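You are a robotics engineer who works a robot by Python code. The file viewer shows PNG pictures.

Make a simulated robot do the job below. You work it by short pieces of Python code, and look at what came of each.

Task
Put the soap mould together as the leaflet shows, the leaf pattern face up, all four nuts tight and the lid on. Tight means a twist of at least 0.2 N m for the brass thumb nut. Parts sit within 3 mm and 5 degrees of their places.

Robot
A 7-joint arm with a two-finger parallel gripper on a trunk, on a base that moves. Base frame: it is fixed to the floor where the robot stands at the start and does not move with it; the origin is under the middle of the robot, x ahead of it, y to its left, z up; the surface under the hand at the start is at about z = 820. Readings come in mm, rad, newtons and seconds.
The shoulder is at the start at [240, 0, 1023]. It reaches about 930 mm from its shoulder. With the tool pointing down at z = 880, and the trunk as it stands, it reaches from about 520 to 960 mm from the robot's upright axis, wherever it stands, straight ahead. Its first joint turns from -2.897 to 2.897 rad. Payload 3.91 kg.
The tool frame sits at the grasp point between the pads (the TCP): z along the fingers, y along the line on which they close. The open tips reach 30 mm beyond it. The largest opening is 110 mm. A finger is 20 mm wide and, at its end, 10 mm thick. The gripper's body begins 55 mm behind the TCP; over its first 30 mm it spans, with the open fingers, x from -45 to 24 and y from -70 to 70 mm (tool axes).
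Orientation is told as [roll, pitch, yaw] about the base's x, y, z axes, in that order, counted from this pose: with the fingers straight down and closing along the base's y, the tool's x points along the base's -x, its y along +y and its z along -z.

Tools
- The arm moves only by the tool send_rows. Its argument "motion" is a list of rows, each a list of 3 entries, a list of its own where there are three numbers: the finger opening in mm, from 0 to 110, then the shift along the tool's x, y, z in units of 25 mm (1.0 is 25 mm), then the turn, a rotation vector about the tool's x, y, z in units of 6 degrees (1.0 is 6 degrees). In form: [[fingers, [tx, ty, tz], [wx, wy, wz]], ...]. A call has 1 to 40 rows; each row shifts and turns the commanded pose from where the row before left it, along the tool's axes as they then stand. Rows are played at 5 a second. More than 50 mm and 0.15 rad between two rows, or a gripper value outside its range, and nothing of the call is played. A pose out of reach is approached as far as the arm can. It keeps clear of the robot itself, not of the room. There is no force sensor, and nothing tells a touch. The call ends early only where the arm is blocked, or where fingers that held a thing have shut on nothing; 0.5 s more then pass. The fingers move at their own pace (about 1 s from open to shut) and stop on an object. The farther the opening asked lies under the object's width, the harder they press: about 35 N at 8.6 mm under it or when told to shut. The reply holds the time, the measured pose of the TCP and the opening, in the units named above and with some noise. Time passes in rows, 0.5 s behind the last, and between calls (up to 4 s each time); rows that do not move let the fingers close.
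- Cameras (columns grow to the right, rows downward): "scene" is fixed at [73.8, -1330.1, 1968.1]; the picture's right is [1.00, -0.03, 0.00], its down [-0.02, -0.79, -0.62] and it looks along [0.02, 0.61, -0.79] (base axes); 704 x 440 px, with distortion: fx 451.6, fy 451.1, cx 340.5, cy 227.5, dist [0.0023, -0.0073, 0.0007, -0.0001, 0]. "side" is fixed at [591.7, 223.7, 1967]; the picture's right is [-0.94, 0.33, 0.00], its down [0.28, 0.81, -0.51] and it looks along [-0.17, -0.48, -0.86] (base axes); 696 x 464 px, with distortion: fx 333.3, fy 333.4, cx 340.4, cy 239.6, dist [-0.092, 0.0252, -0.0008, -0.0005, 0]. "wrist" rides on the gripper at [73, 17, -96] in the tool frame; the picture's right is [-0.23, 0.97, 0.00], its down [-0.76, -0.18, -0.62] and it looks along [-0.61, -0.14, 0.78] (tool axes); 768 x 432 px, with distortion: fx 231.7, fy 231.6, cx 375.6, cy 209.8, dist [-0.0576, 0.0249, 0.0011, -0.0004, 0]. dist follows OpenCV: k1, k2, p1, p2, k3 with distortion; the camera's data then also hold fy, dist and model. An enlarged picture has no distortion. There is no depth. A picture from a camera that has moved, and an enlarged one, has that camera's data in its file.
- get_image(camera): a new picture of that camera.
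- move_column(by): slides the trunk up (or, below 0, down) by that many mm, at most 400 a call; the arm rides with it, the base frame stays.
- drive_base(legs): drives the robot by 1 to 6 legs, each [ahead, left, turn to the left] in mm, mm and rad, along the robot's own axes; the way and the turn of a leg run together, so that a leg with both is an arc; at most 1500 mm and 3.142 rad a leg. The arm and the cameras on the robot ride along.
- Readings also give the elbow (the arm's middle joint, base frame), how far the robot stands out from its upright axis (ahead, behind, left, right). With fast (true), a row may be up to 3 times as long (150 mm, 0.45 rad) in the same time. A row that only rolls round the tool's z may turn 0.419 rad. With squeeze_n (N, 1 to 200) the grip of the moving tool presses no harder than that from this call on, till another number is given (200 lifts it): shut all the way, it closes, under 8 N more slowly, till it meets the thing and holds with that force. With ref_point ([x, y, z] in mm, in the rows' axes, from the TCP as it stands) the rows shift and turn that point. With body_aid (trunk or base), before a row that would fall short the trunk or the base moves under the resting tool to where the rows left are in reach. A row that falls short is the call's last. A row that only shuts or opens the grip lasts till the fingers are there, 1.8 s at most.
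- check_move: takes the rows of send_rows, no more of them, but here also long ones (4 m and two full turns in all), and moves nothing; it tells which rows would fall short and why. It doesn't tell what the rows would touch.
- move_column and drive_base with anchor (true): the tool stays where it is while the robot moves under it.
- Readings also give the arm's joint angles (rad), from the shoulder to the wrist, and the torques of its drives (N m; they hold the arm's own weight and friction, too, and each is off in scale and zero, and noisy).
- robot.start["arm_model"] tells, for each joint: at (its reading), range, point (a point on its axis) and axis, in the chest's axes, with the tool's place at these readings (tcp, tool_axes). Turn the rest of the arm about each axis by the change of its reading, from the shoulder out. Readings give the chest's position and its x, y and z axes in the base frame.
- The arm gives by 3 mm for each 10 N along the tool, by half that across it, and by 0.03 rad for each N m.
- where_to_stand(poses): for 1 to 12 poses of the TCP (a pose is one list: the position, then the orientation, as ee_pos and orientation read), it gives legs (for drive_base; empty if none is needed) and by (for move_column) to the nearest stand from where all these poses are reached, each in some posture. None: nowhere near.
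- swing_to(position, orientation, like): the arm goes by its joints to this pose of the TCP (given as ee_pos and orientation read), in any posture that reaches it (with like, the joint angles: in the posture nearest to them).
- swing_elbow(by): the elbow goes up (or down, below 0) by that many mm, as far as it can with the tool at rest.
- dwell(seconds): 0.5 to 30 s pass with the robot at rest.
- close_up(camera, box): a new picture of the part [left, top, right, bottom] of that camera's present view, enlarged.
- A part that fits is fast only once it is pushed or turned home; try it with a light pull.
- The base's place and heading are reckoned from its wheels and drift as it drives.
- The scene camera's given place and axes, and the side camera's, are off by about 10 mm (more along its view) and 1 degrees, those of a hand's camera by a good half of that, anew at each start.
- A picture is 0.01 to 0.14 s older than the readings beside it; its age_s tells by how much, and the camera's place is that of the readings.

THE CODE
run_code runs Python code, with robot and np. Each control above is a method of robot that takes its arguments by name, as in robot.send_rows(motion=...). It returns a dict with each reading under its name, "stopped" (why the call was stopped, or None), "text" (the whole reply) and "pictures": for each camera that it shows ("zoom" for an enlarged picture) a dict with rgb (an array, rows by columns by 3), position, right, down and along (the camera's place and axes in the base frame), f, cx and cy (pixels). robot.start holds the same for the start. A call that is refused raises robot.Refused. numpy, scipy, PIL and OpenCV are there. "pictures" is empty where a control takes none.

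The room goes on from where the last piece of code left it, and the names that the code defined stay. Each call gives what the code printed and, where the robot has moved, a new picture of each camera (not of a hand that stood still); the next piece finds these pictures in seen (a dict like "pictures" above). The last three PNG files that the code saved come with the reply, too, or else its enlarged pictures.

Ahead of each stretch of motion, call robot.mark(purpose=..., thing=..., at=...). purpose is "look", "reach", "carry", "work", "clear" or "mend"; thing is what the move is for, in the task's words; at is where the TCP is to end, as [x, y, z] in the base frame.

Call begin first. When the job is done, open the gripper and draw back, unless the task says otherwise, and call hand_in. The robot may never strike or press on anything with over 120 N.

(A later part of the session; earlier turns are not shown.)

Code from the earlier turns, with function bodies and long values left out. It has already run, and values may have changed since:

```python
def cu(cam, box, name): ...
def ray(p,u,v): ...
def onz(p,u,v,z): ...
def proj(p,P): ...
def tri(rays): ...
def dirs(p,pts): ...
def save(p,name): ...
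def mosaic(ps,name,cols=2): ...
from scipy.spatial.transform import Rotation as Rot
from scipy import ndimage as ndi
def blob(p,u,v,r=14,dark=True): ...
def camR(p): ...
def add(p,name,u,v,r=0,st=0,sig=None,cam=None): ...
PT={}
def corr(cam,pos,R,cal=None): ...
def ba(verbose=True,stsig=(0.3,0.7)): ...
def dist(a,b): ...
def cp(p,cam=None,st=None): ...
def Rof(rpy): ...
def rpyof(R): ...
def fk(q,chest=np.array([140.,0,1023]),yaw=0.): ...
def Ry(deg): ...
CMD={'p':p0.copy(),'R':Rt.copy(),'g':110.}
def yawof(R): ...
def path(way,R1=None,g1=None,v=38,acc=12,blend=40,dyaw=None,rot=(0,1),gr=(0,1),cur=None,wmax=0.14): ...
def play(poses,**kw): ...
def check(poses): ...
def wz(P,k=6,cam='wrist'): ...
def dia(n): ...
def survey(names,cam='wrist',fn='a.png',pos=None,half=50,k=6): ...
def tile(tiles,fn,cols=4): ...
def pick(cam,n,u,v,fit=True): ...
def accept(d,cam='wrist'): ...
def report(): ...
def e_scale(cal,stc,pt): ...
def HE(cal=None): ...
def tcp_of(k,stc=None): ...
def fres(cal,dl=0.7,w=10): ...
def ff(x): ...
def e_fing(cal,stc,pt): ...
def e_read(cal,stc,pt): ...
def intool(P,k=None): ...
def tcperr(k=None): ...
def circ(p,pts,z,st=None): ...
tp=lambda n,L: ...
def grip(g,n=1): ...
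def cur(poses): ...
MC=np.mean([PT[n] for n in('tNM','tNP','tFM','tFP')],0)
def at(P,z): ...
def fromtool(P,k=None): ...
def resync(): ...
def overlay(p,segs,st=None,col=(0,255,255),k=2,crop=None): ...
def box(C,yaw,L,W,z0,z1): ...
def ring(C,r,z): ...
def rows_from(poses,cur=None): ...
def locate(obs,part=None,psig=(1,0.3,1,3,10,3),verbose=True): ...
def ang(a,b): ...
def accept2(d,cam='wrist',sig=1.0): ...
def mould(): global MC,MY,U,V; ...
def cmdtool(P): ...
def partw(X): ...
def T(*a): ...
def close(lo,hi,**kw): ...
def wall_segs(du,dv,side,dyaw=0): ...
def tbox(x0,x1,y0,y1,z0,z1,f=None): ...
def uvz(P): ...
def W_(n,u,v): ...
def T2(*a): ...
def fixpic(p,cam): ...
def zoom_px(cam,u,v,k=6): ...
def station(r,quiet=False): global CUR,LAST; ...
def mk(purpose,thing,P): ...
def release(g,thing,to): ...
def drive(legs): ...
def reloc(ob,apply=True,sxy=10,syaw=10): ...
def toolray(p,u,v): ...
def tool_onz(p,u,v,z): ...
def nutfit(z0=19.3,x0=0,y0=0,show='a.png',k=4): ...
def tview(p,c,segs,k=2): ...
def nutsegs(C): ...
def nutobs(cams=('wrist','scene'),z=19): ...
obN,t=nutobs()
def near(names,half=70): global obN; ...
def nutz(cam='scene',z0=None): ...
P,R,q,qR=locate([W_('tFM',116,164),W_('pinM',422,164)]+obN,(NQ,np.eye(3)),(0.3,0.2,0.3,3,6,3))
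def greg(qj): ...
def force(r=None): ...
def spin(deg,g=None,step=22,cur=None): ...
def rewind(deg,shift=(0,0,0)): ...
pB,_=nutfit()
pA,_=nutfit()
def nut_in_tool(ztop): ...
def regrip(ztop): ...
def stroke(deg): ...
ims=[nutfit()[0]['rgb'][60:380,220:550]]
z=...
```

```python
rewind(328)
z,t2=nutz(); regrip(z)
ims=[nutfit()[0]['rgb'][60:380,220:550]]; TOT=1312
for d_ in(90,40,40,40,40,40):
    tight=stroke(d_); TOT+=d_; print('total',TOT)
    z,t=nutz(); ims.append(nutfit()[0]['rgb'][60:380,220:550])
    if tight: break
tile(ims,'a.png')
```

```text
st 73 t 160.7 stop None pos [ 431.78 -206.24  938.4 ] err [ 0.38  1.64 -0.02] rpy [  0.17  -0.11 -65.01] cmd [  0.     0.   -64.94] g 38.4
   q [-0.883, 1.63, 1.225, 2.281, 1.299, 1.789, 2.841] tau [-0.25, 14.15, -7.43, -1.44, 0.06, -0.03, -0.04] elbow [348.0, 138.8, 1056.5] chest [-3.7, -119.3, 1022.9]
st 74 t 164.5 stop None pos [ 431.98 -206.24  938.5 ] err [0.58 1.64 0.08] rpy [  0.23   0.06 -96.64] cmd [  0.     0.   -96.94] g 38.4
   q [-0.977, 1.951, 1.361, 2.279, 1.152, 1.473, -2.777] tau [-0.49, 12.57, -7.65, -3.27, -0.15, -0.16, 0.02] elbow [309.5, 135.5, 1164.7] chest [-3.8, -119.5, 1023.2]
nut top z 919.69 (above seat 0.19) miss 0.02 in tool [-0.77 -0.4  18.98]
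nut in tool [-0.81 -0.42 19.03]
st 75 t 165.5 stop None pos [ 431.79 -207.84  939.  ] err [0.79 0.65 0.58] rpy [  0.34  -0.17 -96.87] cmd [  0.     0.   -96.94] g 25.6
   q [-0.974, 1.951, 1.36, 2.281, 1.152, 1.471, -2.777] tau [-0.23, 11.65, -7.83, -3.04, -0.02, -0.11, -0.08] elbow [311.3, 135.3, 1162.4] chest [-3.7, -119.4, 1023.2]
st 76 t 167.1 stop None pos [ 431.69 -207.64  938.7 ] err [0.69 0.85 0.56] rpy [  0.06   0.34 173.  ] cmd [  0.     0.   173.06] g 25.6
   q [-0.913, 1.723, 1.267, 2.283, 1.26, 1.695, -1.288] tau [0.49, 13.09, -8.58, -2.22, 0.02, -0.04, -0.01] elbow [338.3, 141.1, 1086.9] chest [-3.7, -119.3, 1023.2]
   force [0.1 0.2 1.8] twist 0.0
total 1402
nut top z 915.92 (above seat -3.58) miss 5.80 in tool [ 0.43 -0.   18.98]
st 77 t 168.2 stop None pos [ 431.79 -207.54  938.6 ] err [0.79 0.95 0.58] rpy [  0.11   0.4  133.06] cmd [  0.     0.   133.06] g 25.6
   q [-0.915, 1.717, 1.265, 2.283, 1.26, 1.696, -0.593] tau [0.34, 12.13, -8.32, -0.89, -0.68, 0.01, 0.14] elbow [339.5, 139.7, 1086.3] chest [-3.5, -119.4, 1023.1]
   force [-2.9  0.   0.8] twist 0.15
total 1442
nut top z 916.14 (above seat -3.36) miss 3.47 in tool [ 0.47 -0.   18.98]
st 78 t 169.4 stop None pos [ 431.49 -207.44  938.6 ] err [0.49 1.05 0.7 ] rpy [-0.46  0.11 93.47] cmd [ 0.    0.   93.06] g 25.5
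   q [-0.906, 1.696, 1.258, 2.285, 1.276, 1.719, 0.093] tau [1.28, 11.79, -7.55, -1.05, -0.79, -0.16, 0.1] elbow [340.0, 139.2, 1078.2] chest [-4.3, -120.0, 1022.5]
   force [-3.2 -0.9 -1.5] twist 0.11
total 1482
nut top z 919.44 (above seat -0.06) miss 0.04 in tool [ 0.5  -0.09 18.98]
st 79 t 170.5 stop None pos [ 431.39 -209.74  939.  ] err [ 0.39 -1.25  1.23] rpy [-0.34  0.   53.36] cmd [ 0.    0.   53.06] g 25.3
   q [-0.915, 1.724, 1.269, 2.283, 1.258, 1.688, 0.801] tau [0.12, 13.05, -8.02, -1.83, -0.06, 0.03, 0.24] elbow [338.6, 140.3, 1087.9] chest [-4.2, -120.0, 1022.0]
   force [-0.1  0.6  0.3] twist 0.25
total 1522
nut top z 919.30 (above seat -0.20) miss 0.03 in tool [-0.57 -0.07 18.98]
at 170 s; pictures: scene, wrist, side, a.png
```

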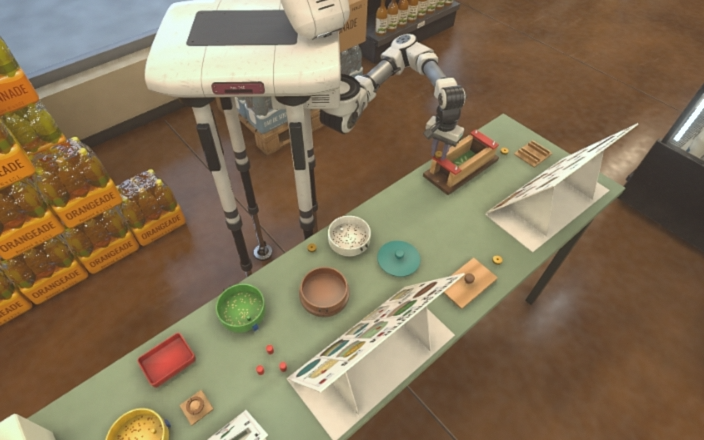

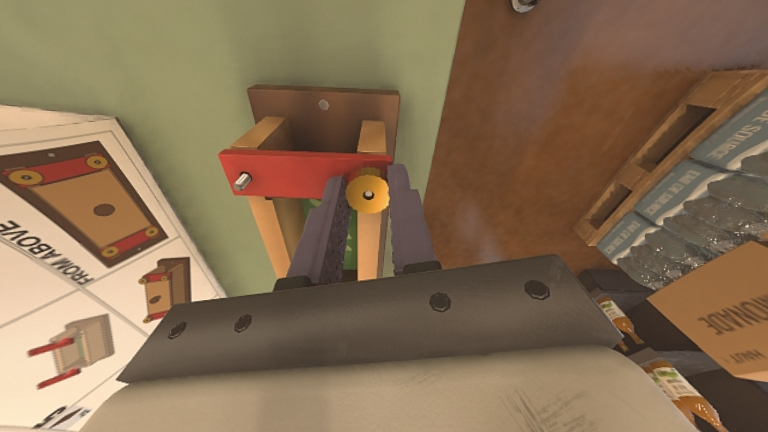

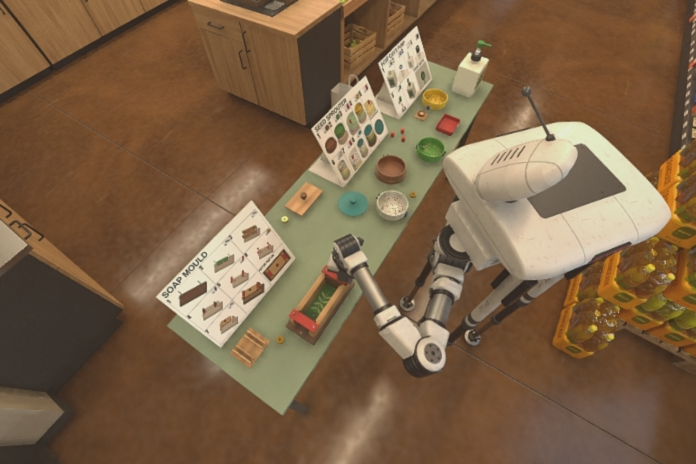

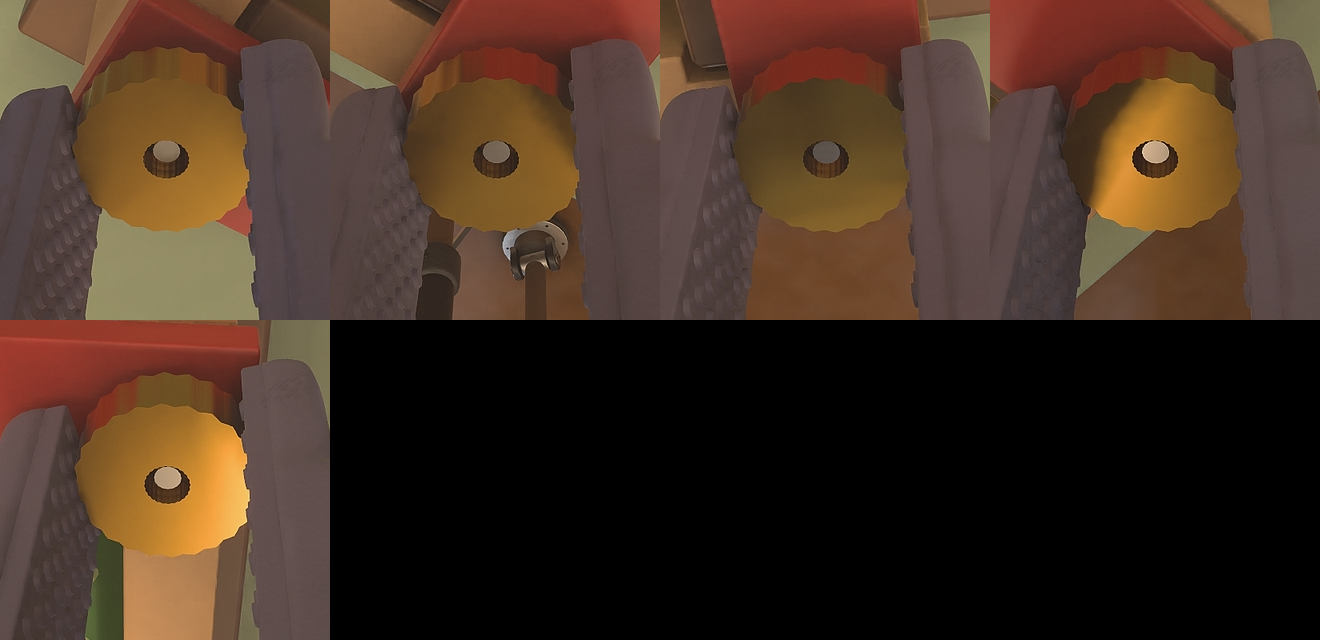

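```python
def phase():
    """knurl phase (deg mod 15) in the tool frame, from the rim's near edge"""
    ob,t=nutobs(('wrist',),19); C=tool_onz(*ob[0][2],19.0); p,c=nutfit(k=5)
    g=ndi.gaussian_filter(p['rgb'].astype(float),(0.7,0.7,0))
    th=np.radians(np.arange(135,225,0.5)); rs=np.arange(12.3,14.6,0.03)
    X=np.stack([C[0]+np.outer(np.cos(th),rs),C[1]+np.outer(np.sin(th),rs),np.full((len(th),len(rs)),19.)],-1)
    uv=proj(c,X); I=np.stack([ndi.map_coordinates(g[...,k],[uv[...,1],uv[...,0]],order=1) for k in range(3)],-1)
    rr=rs[np.linalg.norm(np.gradient(I,axis=1),axis=-1).argmax(1)]; rr=rr-np.polyval(np.polyfit(th,rr,2),th)
    best=max(range(16,36),key=lambda n:abs((rr*np.exp(1j*n*th)).sum()))
    zc=(rr*np.exp(1j*24*th)).mean()
    return round(float(np.degrees(np.angle(zc))/24%15),2),best,round(abs(zc),3),C
print(phase())
r=play(spin(6)); print(force()); print(phase())
```

```text
(11.32, 24, np.float64(0.118), array([-0.57, -0.07, 19.  ]))
st 80 t 171.0 stop None pos [ 431.79 -209.34  939.  ] err [ 0.79 -0.85  1.23] rpy [ 0.   -0.4  47.63] cmd [ 0.    0.   47.06] g 25.7
   q [-0.908, 1.716, 1.265, 2.281, 1.265, 1.705, 0.894] tau [0.67, 12.3, -7.92, -1.58, -0.19, -0.02, 0.38] elbow [340.8, 137.5, 1086.7] chest [-4.3, -120.1, 1022.1]
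(array([-0.5,  0.2, -0.7]), np.float64(0.39))
(5.24, 24, np.float64(0.113), array([ 0.26, -0.08, 19.  ]))
at 171 s; pictures: scene, wrist, side, 482_zoom.png, 485_zoom.png, 486_zoom.png
```

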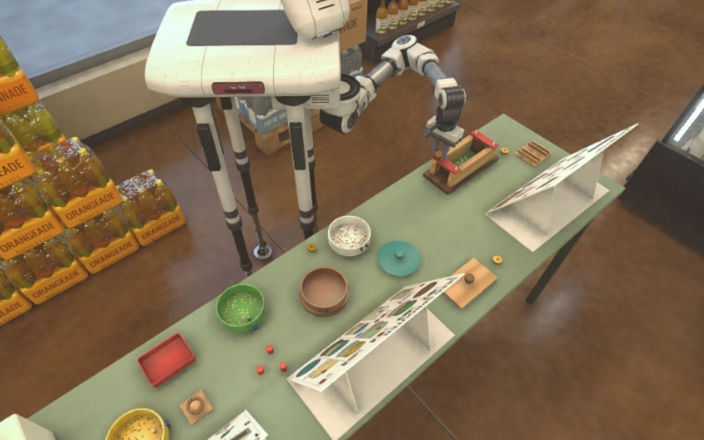

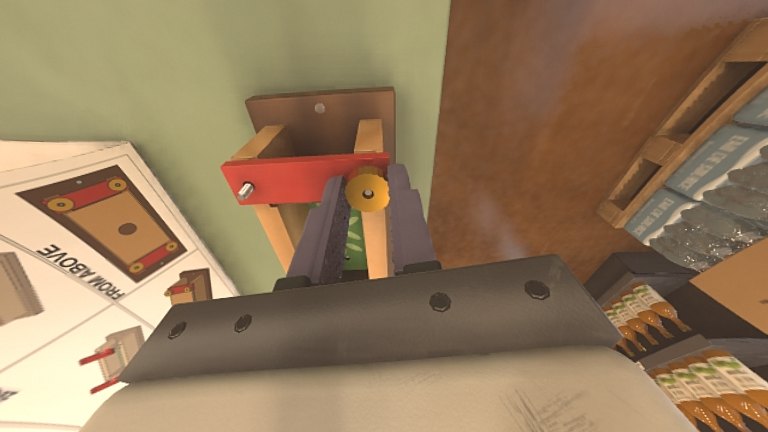

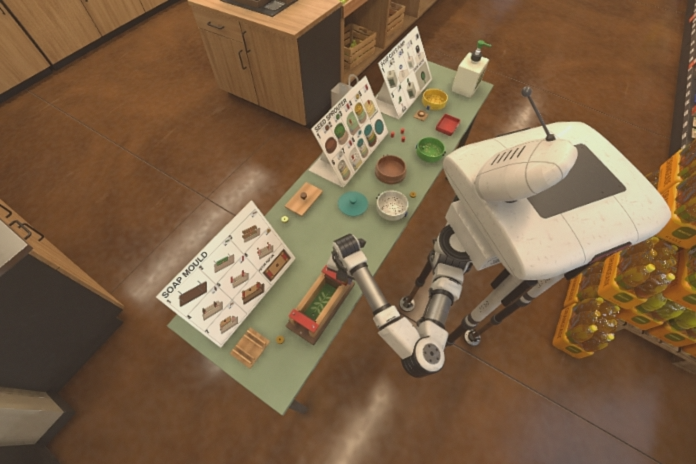

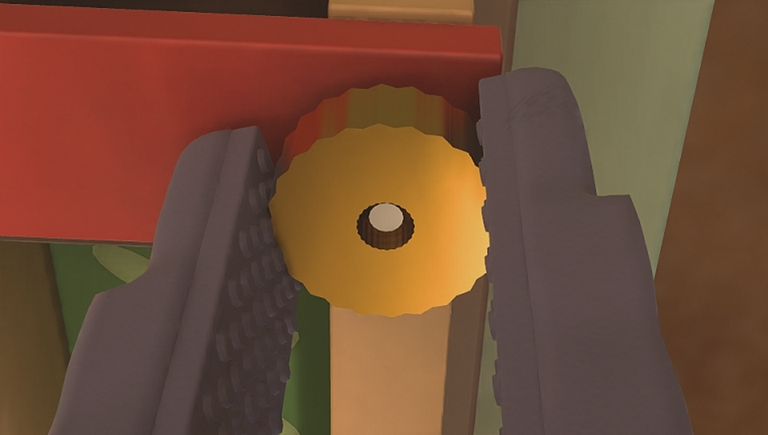

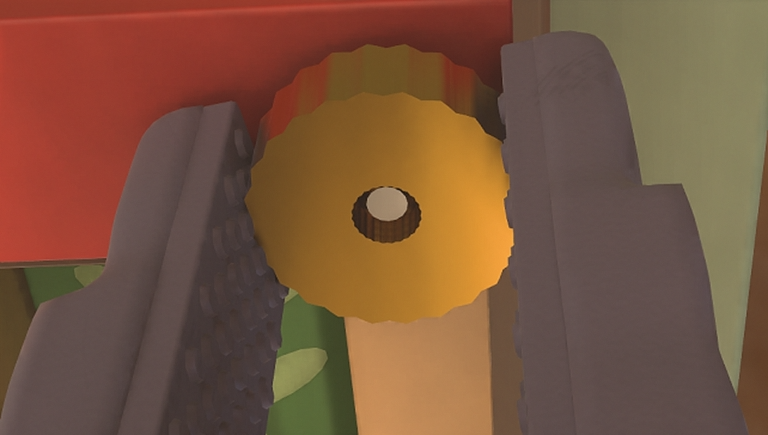

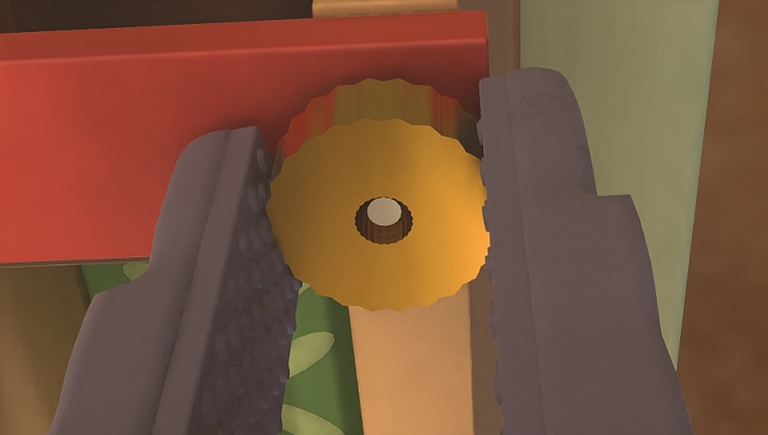

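```python
release(42,'brass thumb nut',at(CMD['p'],985))
mk('reach','second brass thumb nut',at(PT['nutC'],853))
ps=path([at(CMD['p'],985),at(MC-350*U+60*V,985),at(PT['nutC'],965),at(PT['nutC'],853)],Ry(155),42,v=40,acc=8,blend=[22,150,45],dyaw=108,rot=(0.06,0.8))
check(ps)
```

```text
st 81 t 171.7 stop None pos [ 430.29 -208.44  939.  ] err [-0.71  0.04  1.23] rpy [-0.06 -0.4  47.12] cmd [ 0.    0.   47.06] g 41.4
   q [-0.908, 1.716, 1.265, 2.285, 1.265, 1.705, 0.899] tau [-0.48, 11.85, -7.87, -1.99, 0.02, -0.07, 0.05] elbow [340.7, 137.8, 1082.9] chest [-4.3, -120.1, 1022.1]
every row is in reach
at 172 s; pictures: scene, wrist, side
```

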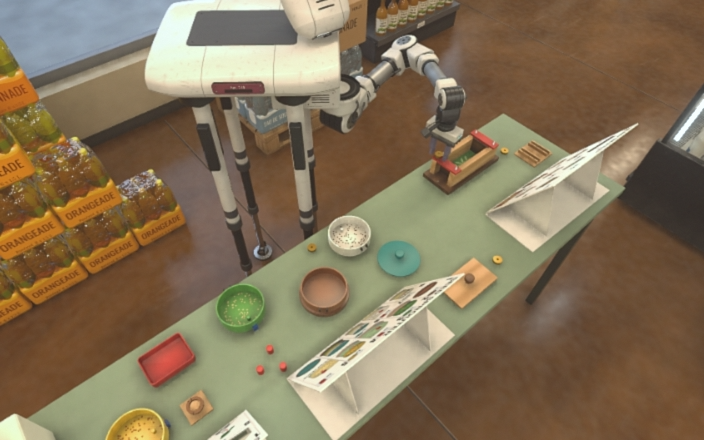

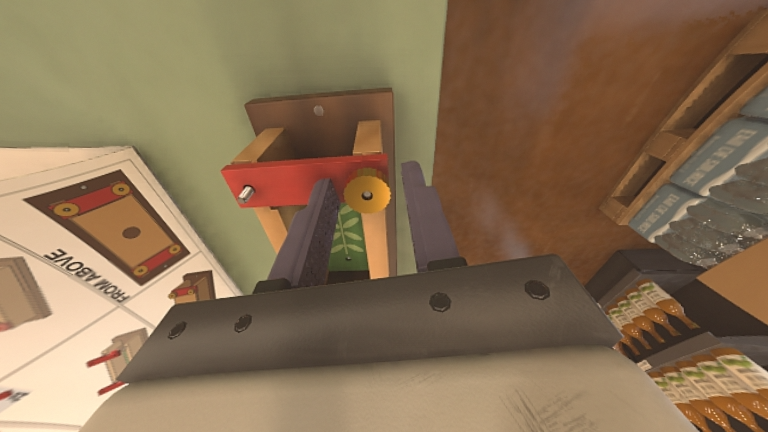

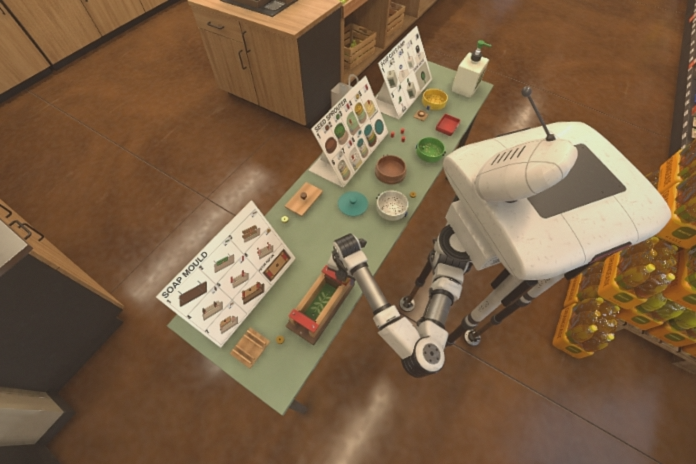

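```python
r=play(ps)
n=nut_in_tool(PT['nutC'][2]); print(n)
p,c=nutfit(); save(tview(p,c,nutsegs(n))[135:735,468:1068],'a.png')
```

```text
st 82 t 176.8 stop None pos [   5.93 -522.05  852.2 ] err [ 0.25  0.56 -0.8 ] rpy [ -0.06  -0.06 155.06] cmd [  0.   0. 155.] g 41.4
   q [0.733, 1.815, 1.613, 2.122, 1.382, 1.408, -2.396] tau [0.08, 14.27, -8.4, -1.22, -0.05, -0.05, -0.05] elbow [331.4, -378.9, 1109.9] chest [-4.3, -120.1, 1022.3]
[-1.35 -0.88 18.78]
at 177 s; pictures: scene, wrist, side, a.png
```

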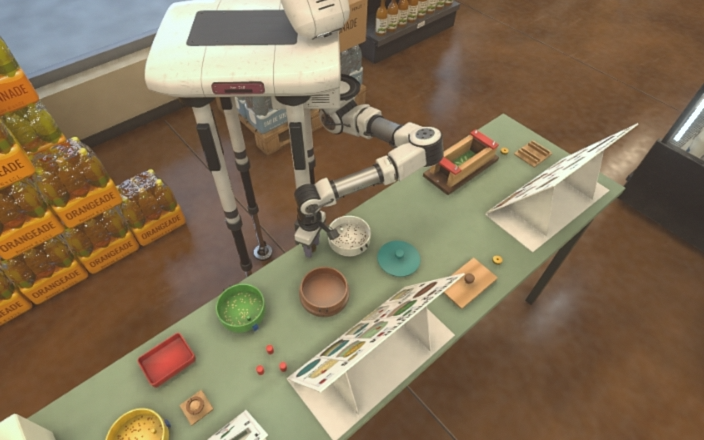

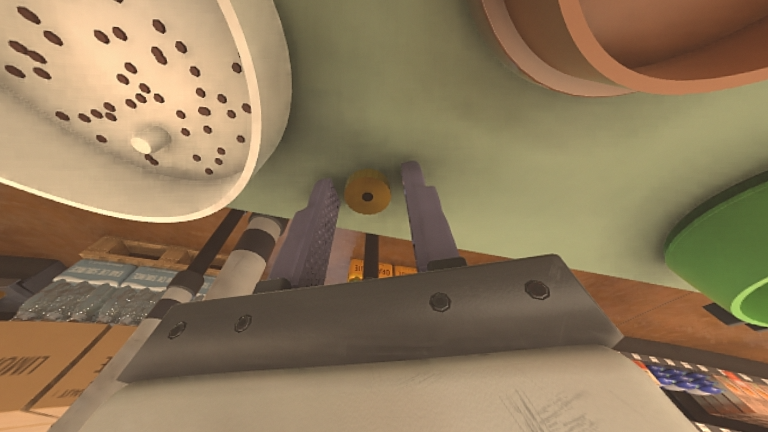

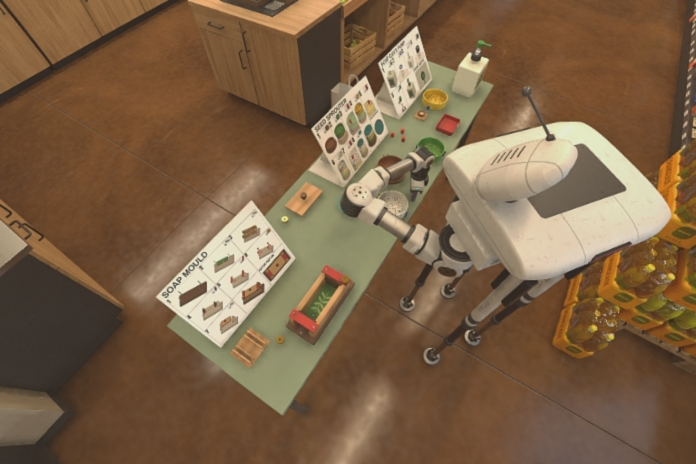

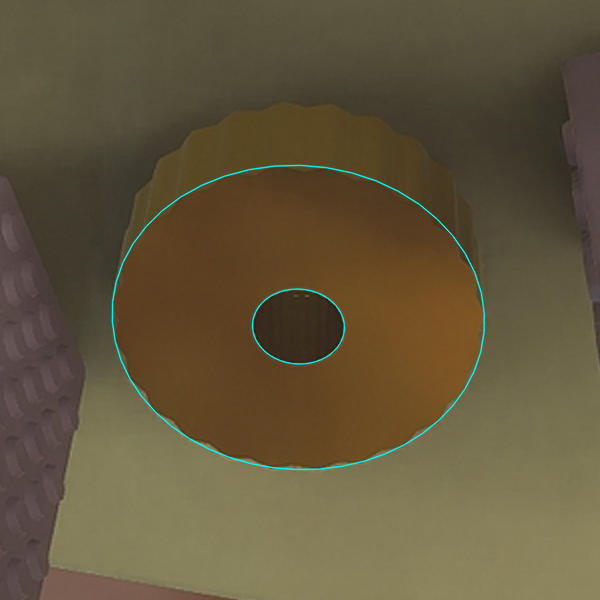

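```python
regrip(PT['nutC'][2])
STUD='tFM'; NQ=np.array([0,0,19.])
mk('carry','second brass thumb nut',at(PT[STUD],940))
ps=path([at(CMD['p'],975),at(MC-360*U+90*V,980),at(PT[STUD],980),at(PT[STUD],955.5)],Ry(263),v=40,acc=8,blend=[45,150,20],dyaw=108,rot=(0.22,0.95))
check(ps); r=play(ps)
near(['tNM','pinM','pinP','scrM','tFP','nutB'])
```

```text
nut in tool [-1.36 -0.89 18.78]
st 83 t 177.9 stop None pos [   6.13 -520.85  851.8 ] err [ 1.13  0.66 -1.2 ] rpy [ -0.06  -0.06 155.06] cmd [  0.   0. 155.] g 26.3
   q [0.73, 1.815, 1.614, 2.128, 1.384, 1.407, -2.4] tau [0.23, 14.02, -8.07, -2.06, 0.06, -0.05, 0.01] elbow [330.2, -379.0, 1108.0] chest [-4.3, -120.0, 1022.3]
every row is in reach
st 84 t 183.1 stop None pos [ 479.63 -268.53  956.  ] err [-0.11  1.26  0.5 ] rpy [  0.34   0.17 -97.21] cmd [  0.   0. -97.] g 26.3
   q [-0.712, 1.862, 1.361, 2.058, 1.222, 1.614, -2.829] tau [-0.6, 13.87, -9.1, -2.31, -0.02, -0.14, -0.03] elbow [375.6, 78.7, 1135.1] chest [-4.3, -120.0, 1022.3]
pinP out
tFP out
at 183 s; pictures: scene, wrist, side, a.png
```

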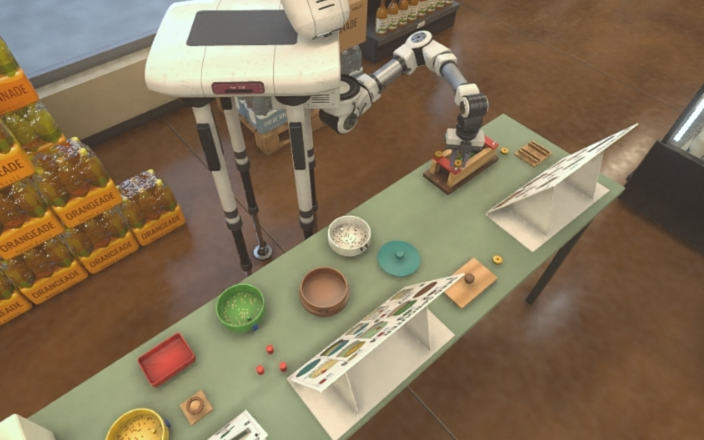

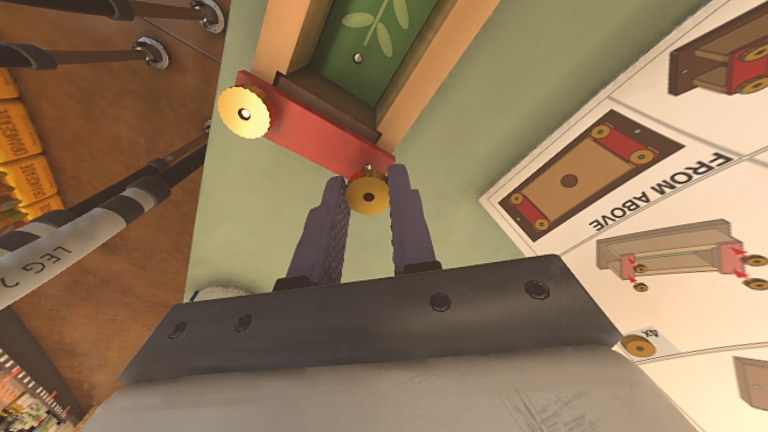

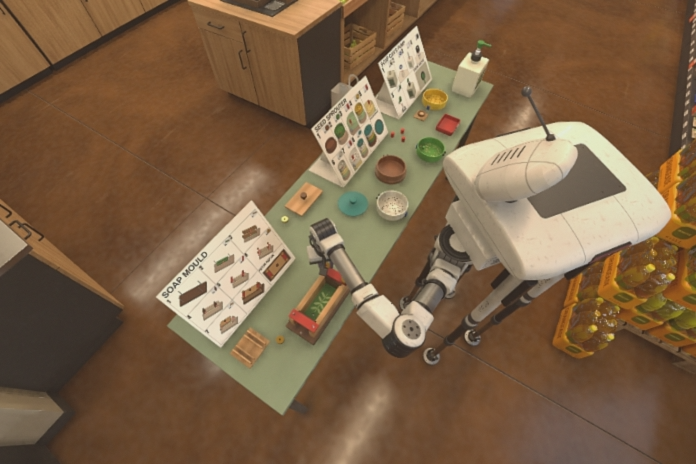

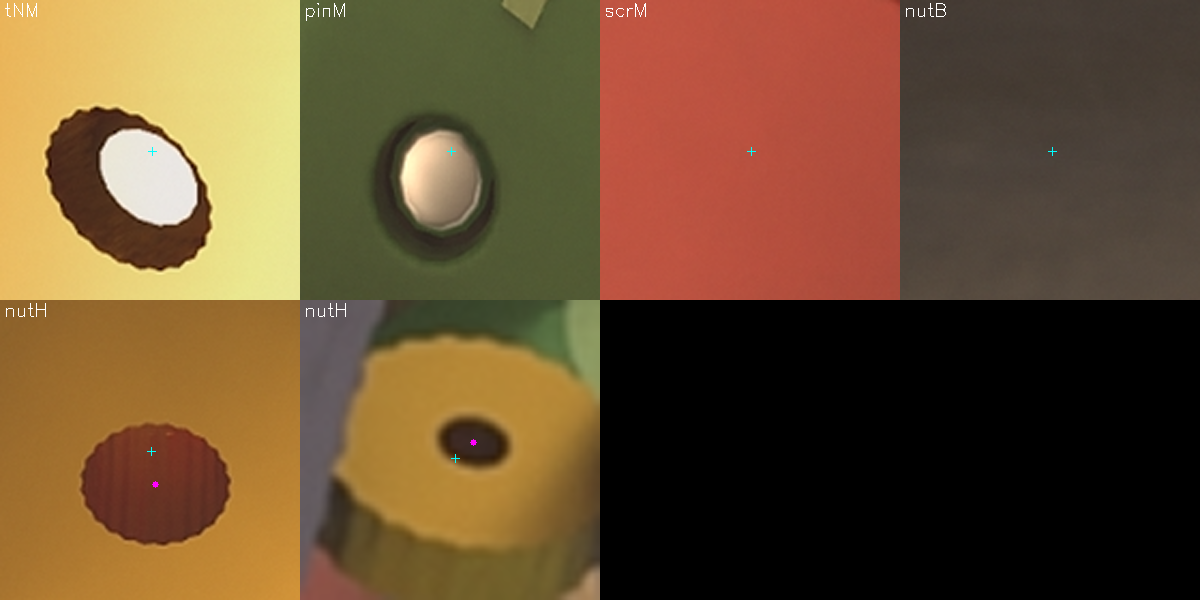

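```python
def nutsolve(obW):
    global P,R,q,qR,NQ
    P,R,q,qR=locate(obW+obN,(np.array([0,0,19.]),np.eye(3)),(1.5,0.3,1.5,3,6,3)); NQ=q.copy()
    e=partw([0,0,14.2])-PT[STUD]; print('nut bottom - tip',e)
    p,c=nutfit(); b=wz(P,cam='scene')
    tile([tview(p,c,nutsegs(q)+[ring(q,13.75,q[2]+9)])[135:735,468:1068],overlay(b,[fromtool(ring(q,13.75,q[2]+9)),fromtool(ring(q,13.75,q[2]))],k=6,crop=(fromtool(q),300))],'b.png')
    return e
e=nutsolve([W_('tNM',149,177),W_('pinM',440,179)])
```

```text
res [0.3, 0.3, -0.7, -0.4, 0.3, -0.1, -0.5, -0.1]
tcp [ 480.06 -270.19  955.73] -cmd [ 0.32 -0.4   0.23] rpy [  0.26   0.25 -97.09] +- [0.19 0.15 0.29 1.62 1.66 1.84]
part in tool [-0.99 -0.01 17.8 ] [0. 0. 0.] | world [ 480.02 -271.1   937.93] [  0.26   0.25 -97.09]
nut bottom - tip [ 0.35 -1.26  6.3 ]
at 183 s; pictures: b.png
```

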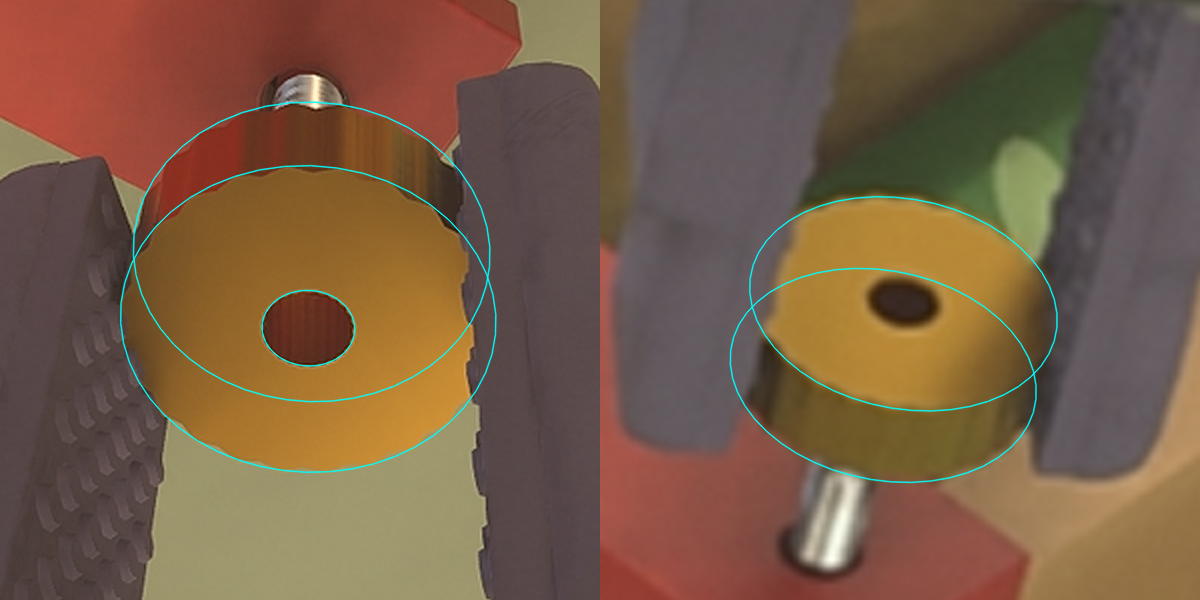

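```python
def seton(e):
    assert np.hypot(*e[:2])<3.5
    c0=CMD['p']-at(e,0); dz=e[2]+(PT[STUD][2]+14.2-923.5)+1.8
    r=play(path([c0-[0,0,2],c0-[0,0,dz]],v=4,acc=2,blend=0.7)); print(force())
    z,t=nutz(); return z,t
def stroke(deg,shift=(0,0,0)):
    ps=[(CMD['p']+np.array(shift,float)-[0,0,1.05*deg/360],CMD['R']@Rot.from_euler('z',np.radians(8)).as_matrix(),0)]
    ps+=spin(deg-8,step=23.5,cur=ps[-1])
    r=play(ps); F,tw=force(); print('   force',F,'twist',tw); return tw>0.19 or bool(r['stopped'])
z,t=seton(e); tile(t,'a.png')
assert abs(z-923.5)<0.7
mk('work','second brass thumb nut',CMD['p'])
tight=stroke(328,at(CMD['R']@NQ,0)); TOT=328
```

```text
st 85 t 184.4 stop None pos [ 479.43 -268.33  942.  ] err [0.04 0.2  2.73] rpy [  0.34   0.23 -97.21] cmd [  0.   0. -97.] g 26.3
   q [-0.717, 1.848, 1.388, 2.077, 1.248, 1.592, -2.836] tau [0.09, 12.96, -7.1, -0.53, -0.97, -0.02, -0.04] elbow [379.3, 79.8, 1126.6] chest [-4.2, -120.0, 1022.3]
(array([-4. , -0.2, -4.2]), np.float64(-0.03))
nut top z 923.64 (above seat 4.14) miss 0.01 in tool [-0.83  0.03 17.8 ]
st 86 t 188.1 stop None pos [ 478.63 -268.73  939.6 ] err [-0.64  0.77  1.29] rpy [  0.17  -0.06 -64.95] cmd [  0.   0. -65.] g 25.5
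   q [-0.682, 1.698, 1.306, 2.077, 1.332, 1.737, 2.845] tau [1.58, 13.77, -7.88, -1.36, -0.16, -0.56, 0.11] elbow [393.9, 79.0, 1075.3] chest [-5.6, -118.3, 1021.8]
   force [-0.2 -2.2 -3.2] twist 0.12
at 188 s; pictures: scene, wrist, side, a.png
```

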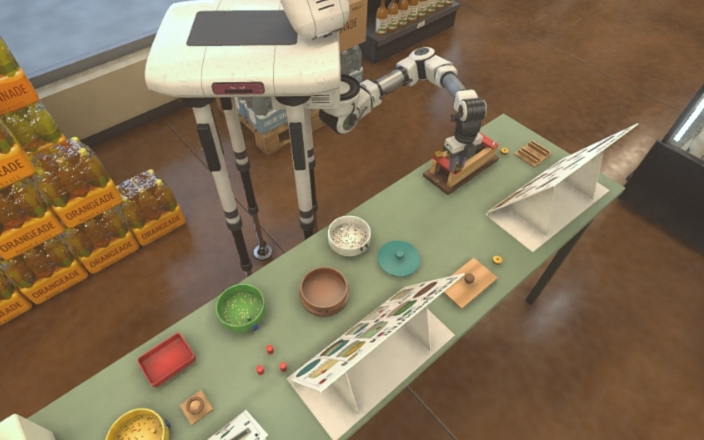

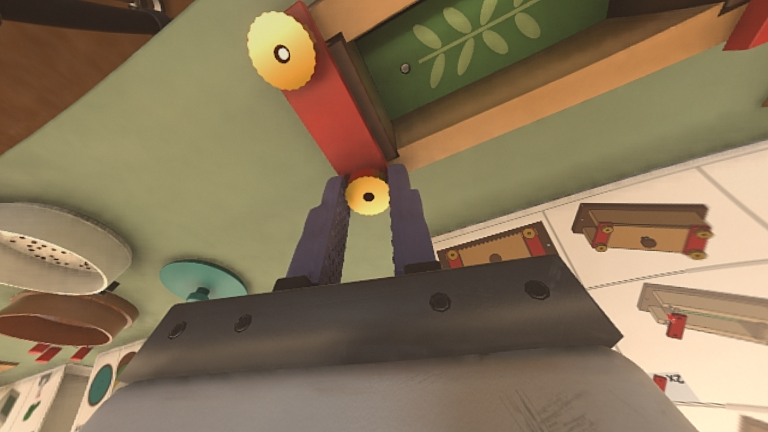

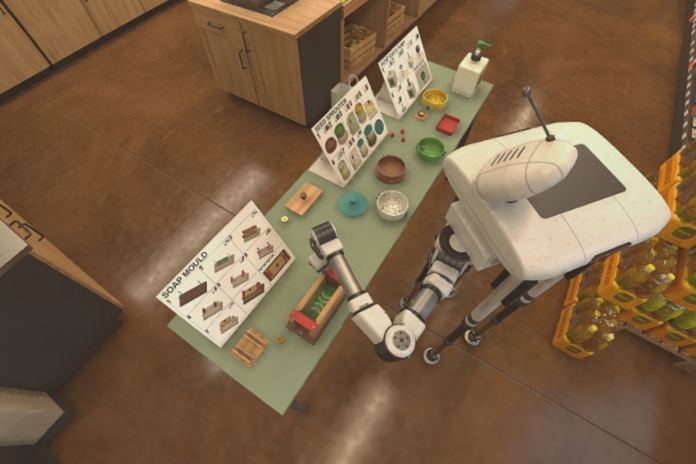

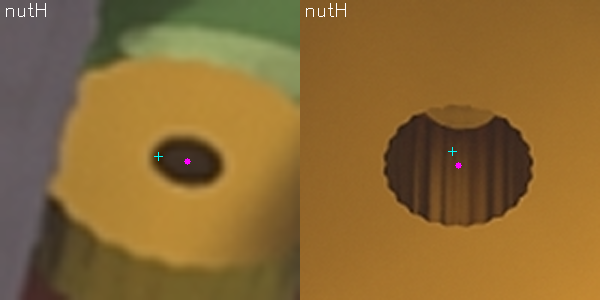

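```python
def cycle(back,fwd,expect):
    rewind(back,(0,0,expect+18.6-CMD['p'][2]))
    z,t=nutz(); assert abs(z-expect)<0.65,('height',z,expect)
    regrip(z); return stroke(fwd),z
NQ=np.array([0,0,19.]); z=923.6
for i in range(3):
    tight,z=cycle(328,328,z-0.95); TOT+=328
    assert not tight
tight,z=cycle(328,205,z-0.95); TOT+=205
z,t=nutz(); print(TOT,phase()); tile(t,'a.png')
```

```text
st 87 t 188.8 stop None pos [ 478.43 -268.73  939.2 ] err [-0.84  0.77  0.89] rpy [  0.11   0.   -65.07] cmd [  0.   0. -65.] g 37.4
   q [-0.679, 1.696, 1.309, 2.075, 1.332, 1.737, 2.847] tau [-0.14, 14.11, -8.85, -1.27, -0.07, -0.07, -0.1] elbow [395.4, 78.7, 1076.0] chest [-5.6, -118.5, 1021.7]
st 88 t 192.6 stop None pos [ 479.63 -269.33  941.1 ] err [ 0.37  0.18 -0.15] rpy [  0.23   0.06 -96.64] cmd [  0.   0. -97.] g 37.4
   q [-0.728, 1.92, 1.428, 2.075, 1.203, 1.522, -2.815] tau [0.25, 13.58, -8.62, -2.87, -0.08, -0.14, -0.02] elbow [370.4, 79.6, 1150.5] chest [-4.4, -119.6, 1023.0]
nut top z 922.58 (above seat 3.08) miss 0.05 in tool [-0.17 -0.1  19.  ]
nut in tool [ 0.16  0.   18.52]
st 89 t 193.3 stop None pos [ 479.43 -269.43  941.1 ] err [ 0.17  0.08 -0.15] rpy [  0.23   0.06 -96.64] cmd [  0.   0. -97.] g 25.3
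   q [-0.728, 1.92, 1.428, 2.075, 1.201, 1.522, -2.817] tau [-0.17, 13.82, -8.2, -2.91, 0.15, -0.1, -0.03] elbow [370.4, 79.6, 1150.5] chest [-4.5, -119.6, 1023.0]
st 90 t 197.0 stop None pos [ 478.53 -269.73  940.3 ] err [-0.73 -0.23  0.01] rpy [  0.23  -0.23 -65.18] cmd [  0.   0. -65.] g 25.2
   q [-0.681, 1.691, 1.302, 2.077, 1.337, 1.74, 2.848] tau [-0.58, 14.16, -8.64, -1.66, 0.16, 0.15, 0.05] elbow [393.9, 80.0, 1074.7] chest [-4.4, -119.6, 1022.8]
   force [ 0.7  1.2 -0.6] twist 0.06
st 91 t 197.7 stop None pos [ 478.53 -269.63  940.3 ] err [-0.73 -0.13  0.01] rpy [  0.23  -0.23 -65.18] cmd [  0.   0. -65.] g 37.5
   q [-0.681, 1.691, 1.302, 2.077, 1.337, 1.742, 2.848] tau [-0.12, 14.87, -8.98, -1.38, -0.16, -0.06, -0.03] elbow [393.9, 80.0, 1074.7] chest [-4.4, -119.6, 1022.8]
st 92 t 201.3 stop None pos [ 478.23 -269.53  940.4 ] err [-1.03 -0.03  0.17] rpy [  0.11  -0.17 -96.92] cmd [  0.   0. -97.] g 37.5
   q [-0.735, 1.967, 1.454, 2.077, 1.173, 1.475, -2.796] tau [0.07, 13.28, -8.06, -3.34, -0.12, -0.06, -0.06] elbow [362.7, 77.0, 1162.0] chest [-4.4, -119.6, 1022.9]
nut top z 921.74 (above seat 2.24) miss 0.02 in tool [ 0.09  0.35 19.  ]
nut in tool [ 0.26  0.4  18.74]
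st 93 t 202.1 stop None pos [ 478.53 -269.43  940.4 ] err [-0.73  0.07  0.17] rpy [  0.11  -0.06 -96.81] cmd [  0.   0. -97.] g 25.3
   q [-0.735, 1.967, 1.456, 2.077, 1.173, 1.475, -2.798] tau [-0.02, 13.34, -8.42, -3.1, -0.24, 0.07, 0.05] elbow [362.4, 76.4, 1165.5] chest [-4.4, -119.6, 1022.9]
st 94 t 205.7 stop None pos [ 479.13 -270.13  939.7 ] err [-0.13 -0.62  0.42] rpy [  0.11  -0.34 -65.01] cmd [  0.   0. -65.] g 25.3
   q [-0.674, 1.663, 1.288, 2.079, 1.353, 1.765, 2.84] tau [0.4, 14.07, -8.36, -0.49, -0.63, 0.33, 0.06] elbow [397.6, 76.3, 1066.2] chest [-4.2, -119.7, 1023.0]
   force [-2.9  1.4 -0.6] twist 0.07
st 95 t 206.4 stop None pos [ 478.23 -268.93  939.  ] err [-1.03  0.57 -0.28] rpy [  0.17  -0.29 -65.3 ] cmd [  0.   0. -65.] g 38.3
   q [-0.675, 1.663, 1.288, 2.08, 1.353, 1.765, 2.84] tau [0.32, 15.02, -8.7, -1.43, -0.06, -0.14, -0.06] elbow [397.6, 76.3, 1066.2] chest [-4.4, -119.6, 1023.0]
st 96 t 210.1 stop None pos [ 480.53 -268.42  938.2 ] err [ 1.26  1.08 -1.19] rpy [  0.11   0.11 -96.75] cmd [  0.   0. -97.] g 38.3
   q [-0.728, 1.93, 1.443, 2.077, 1.197, 1.506, -2.81] tau [0.34, 14.17, -8.58, -2.57, 0.06, -0.19, 0.04] elbow [369.5, 76.0, 1154.7] chest [-4.6, -119.1, 1024.2]
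nut top z 920.85 (above seat 1.35) miss 0.08 in tool [-0.45  0.18 19.  ]
nut in tool [ 0.27  0.39 17.93]
st 97 t 210.8 stop None pos [ 480.23 -268.42  940.  ] err [0.96 1.08 0.61] rpy [  0.11   0.11 -96.75] cmd [  0.   0. -97.] g 25.4
   q [-0.728, 1.93, 1.442, 2.075, 1.196, 1.506, -2.81] tau [0.23, 13.65, -8.28, -2.69, -0.19, 0.0, -0.01] elbow [369.5, 76.0, 1154.7] chest [-4.8, -119.1, 1024.3]
st 98 t 214.4 stop None pos [ 479.43 -268.43  939.2 ] err [0.16 1.08 0.77] rpy [ -0.06  -0.06 -65.18] cmd [  0.   0. -65.] g 25.4
   q [-0.684, 1.705, 1.316, 2.075, 1.326, 1.724, 2.854] tau [0.72, 14.14, -9.07, -1.57, -0.07, -0.61, 0.02] elbow [392.3, 78.3, 1078.7] chest [-5.9, -119.9, 1023.5]
   force [ 0.2 -2.2 -0.3] twist 0.03
st 99 t 215.1 stop None pos [ 479.33 -268.83  939.2 ] err [0.07 0.68 0.77] rpy [ -0.11  -0.11 -64.84] cmd [  0.   0. -65.] g 38.1
   q [-0.684, 1.705, 1.316, 2.075, 1.326, 1.724, 2.847] tau [-0.35, 14.81, -8.79, -1.84, -0.05, 0.02, -0.07] elbow [394.3, 77.8, 1078.6] chest [-5.9, -120.2, 1023.5]
st 100 t 218.8 stop None pos [ 479.03 -268.63  938.9 ] err [-0.24  0.87  0.4 ] rpy [  0.17   0.29 -96.64] cmd [  0.   0. -97.] g 38.1
   q [-0.724, 1.915, 1.433, 2.079, 1.211, 1.522, -2.822] tau [0.1, 13.67, -8.98, -2.55, -0.14, -0.01, 0.06] elbow [370.0, 77.4, 1150.6] chest [-3.5, -118.9, 1024.1]
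nut top z 919.68 (above seat 0.18) miss 0.06 in tool [ 0.06  0.47 19.  ]
nut in tool [-0.15  0.4  19.31]
st 101 t 219.5 stop None pos [ 479.43 -268.73  938.9 ] err [0.16 0.78 0.4 ] rpy [  0.29   0.29 -96.64] cmd [  0.   0. -97.] g 25.5
   q [-0.724, 1.915, 1.435, 2.079, 1.211, 1.52, -2.82] tau [0.22, 13.85, -8.56, -2.09, -0.2, -0.01, -0.02] elbow [370.0, 77.4, 1150.6] chest [-3.5, -119.0, 1024.0]
st 102 t 222.2 stop None pos [ 479.73 -270.03  937.3 ] err [ 0.47 -0.52 -0.6 ] rpy [-0.17  0.   58.41] cmd [ 0.  0. 58.] g 25.9
   q [-0.688, 1.717, 1.328, 2.079, 1.325, 1.705, 0.696] tau [0.06, 13.7, -9.02, -1.85, -0.07, -0.05, 0.28] elbow [395.1, 78.6, 1083.2] chest [-3.7, -119.0, 1024.1]
   force [ 0.   0.3 -0.1] twist 0.29
nut top z 919.38 (above seat -0.12) miss 0.06 in tool [-0.62 -0.16 19.  ]
1517 (1.08, 24, np.float64(0.106), array([-0.62, -0.15, 19.  ]))
at 222 s; pictures: scene, wrist, side, a.png
```

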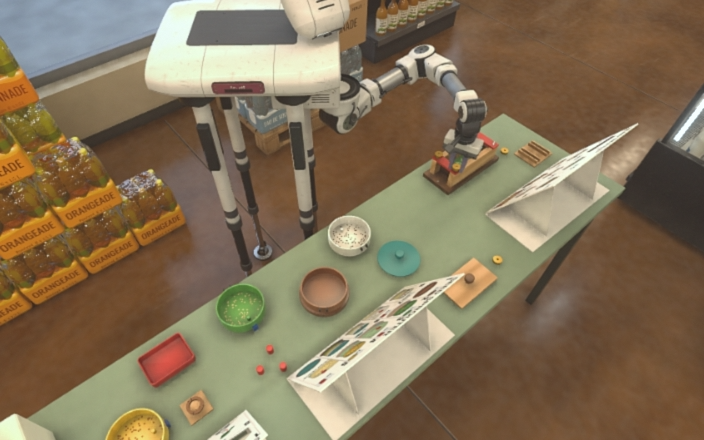

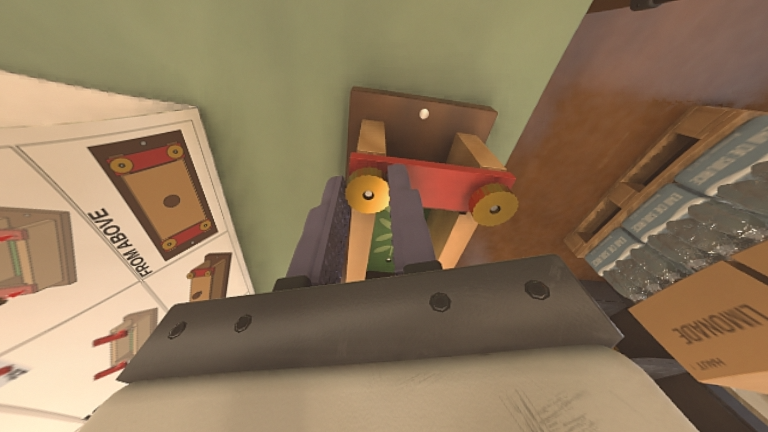

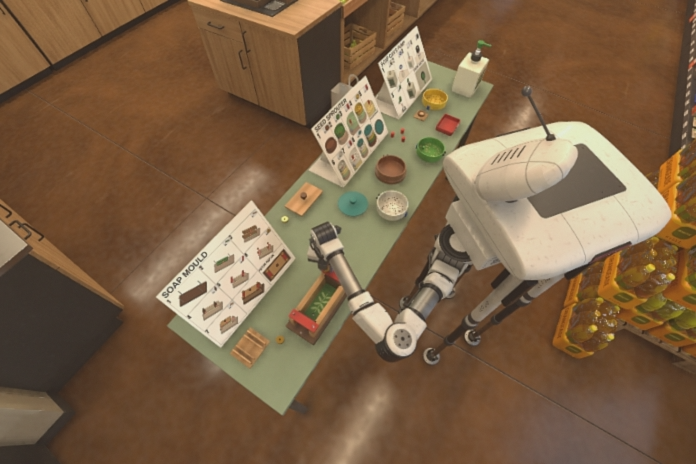

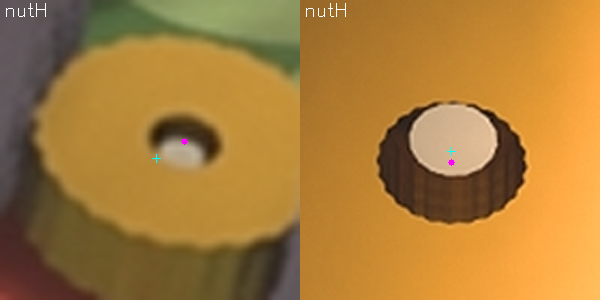

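```python
def snug():
    p0_=phase()[0]; r=play(spin(6)); F,tw=force(); p1_=phase()[0]
    slip=(p0_-p1_+4)%15-4; lag=(yawof(Rof(r['orientation']))-yawof(CMD['R'])+180)%360-180
    print('twist',tw,'slip in pads',round(slip,2),'yaw lag',round(lag,2)); return tw,slip
tw,slip=snug()
assert tw>0.26 and slip>3
release(42,'second brass thumb nut',at(CMD['p'],980))
mk('reach','third brass thumb nut',at(PT['nutB'],853))
ps=path([at(CMD['p'],980),at(MC-215*U+150*V,975),at(PT['nutB'],940),at(PT['nutB'],853.5)],Ry(115),42,v=38,acc=8,blend=[22,80,45],rot=(0.1,0.8))
check(ps); r=play(ps)
n=nut_in_tool(PT['nutB'][2]); print(n)
p,c=nutfit(); save(tview(p,c,nutsegs(n))[135:735,468:1068],'a.png')
```

```text
st 103 t 222.7 stop None pos [ 479.93 -269.83  937.3 ] err [ 0.67 -0.32 -0.6 ] rpy [-0.17 -0.06 52.28] cmd [ 0.  0. 52.] g 26.0
   q [-0.686, 1.709, 1.323, 2.079, 1.33, 1.714, 0.803] tau [0.86, 14.15, -8.78, -1.31, 0.01, -0.07, 0.18] elbow [392.4, 77.4, 1082.8] chest [-3.6, -119.0, 1024.1]
twist 0.19 slip in pads 5.71 yaw lag 0.28
Traceback (most recent call last):
  File "code74", line 7, in <module>
    assert tw>0.26 and slip>3
           ^^^^^^^^^^^^^^^^^^
AssertionError
at 223 s; pictures: scene, wrist, side, 569_zoom.png, 572_zoom.png, 573_zoom.png
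```

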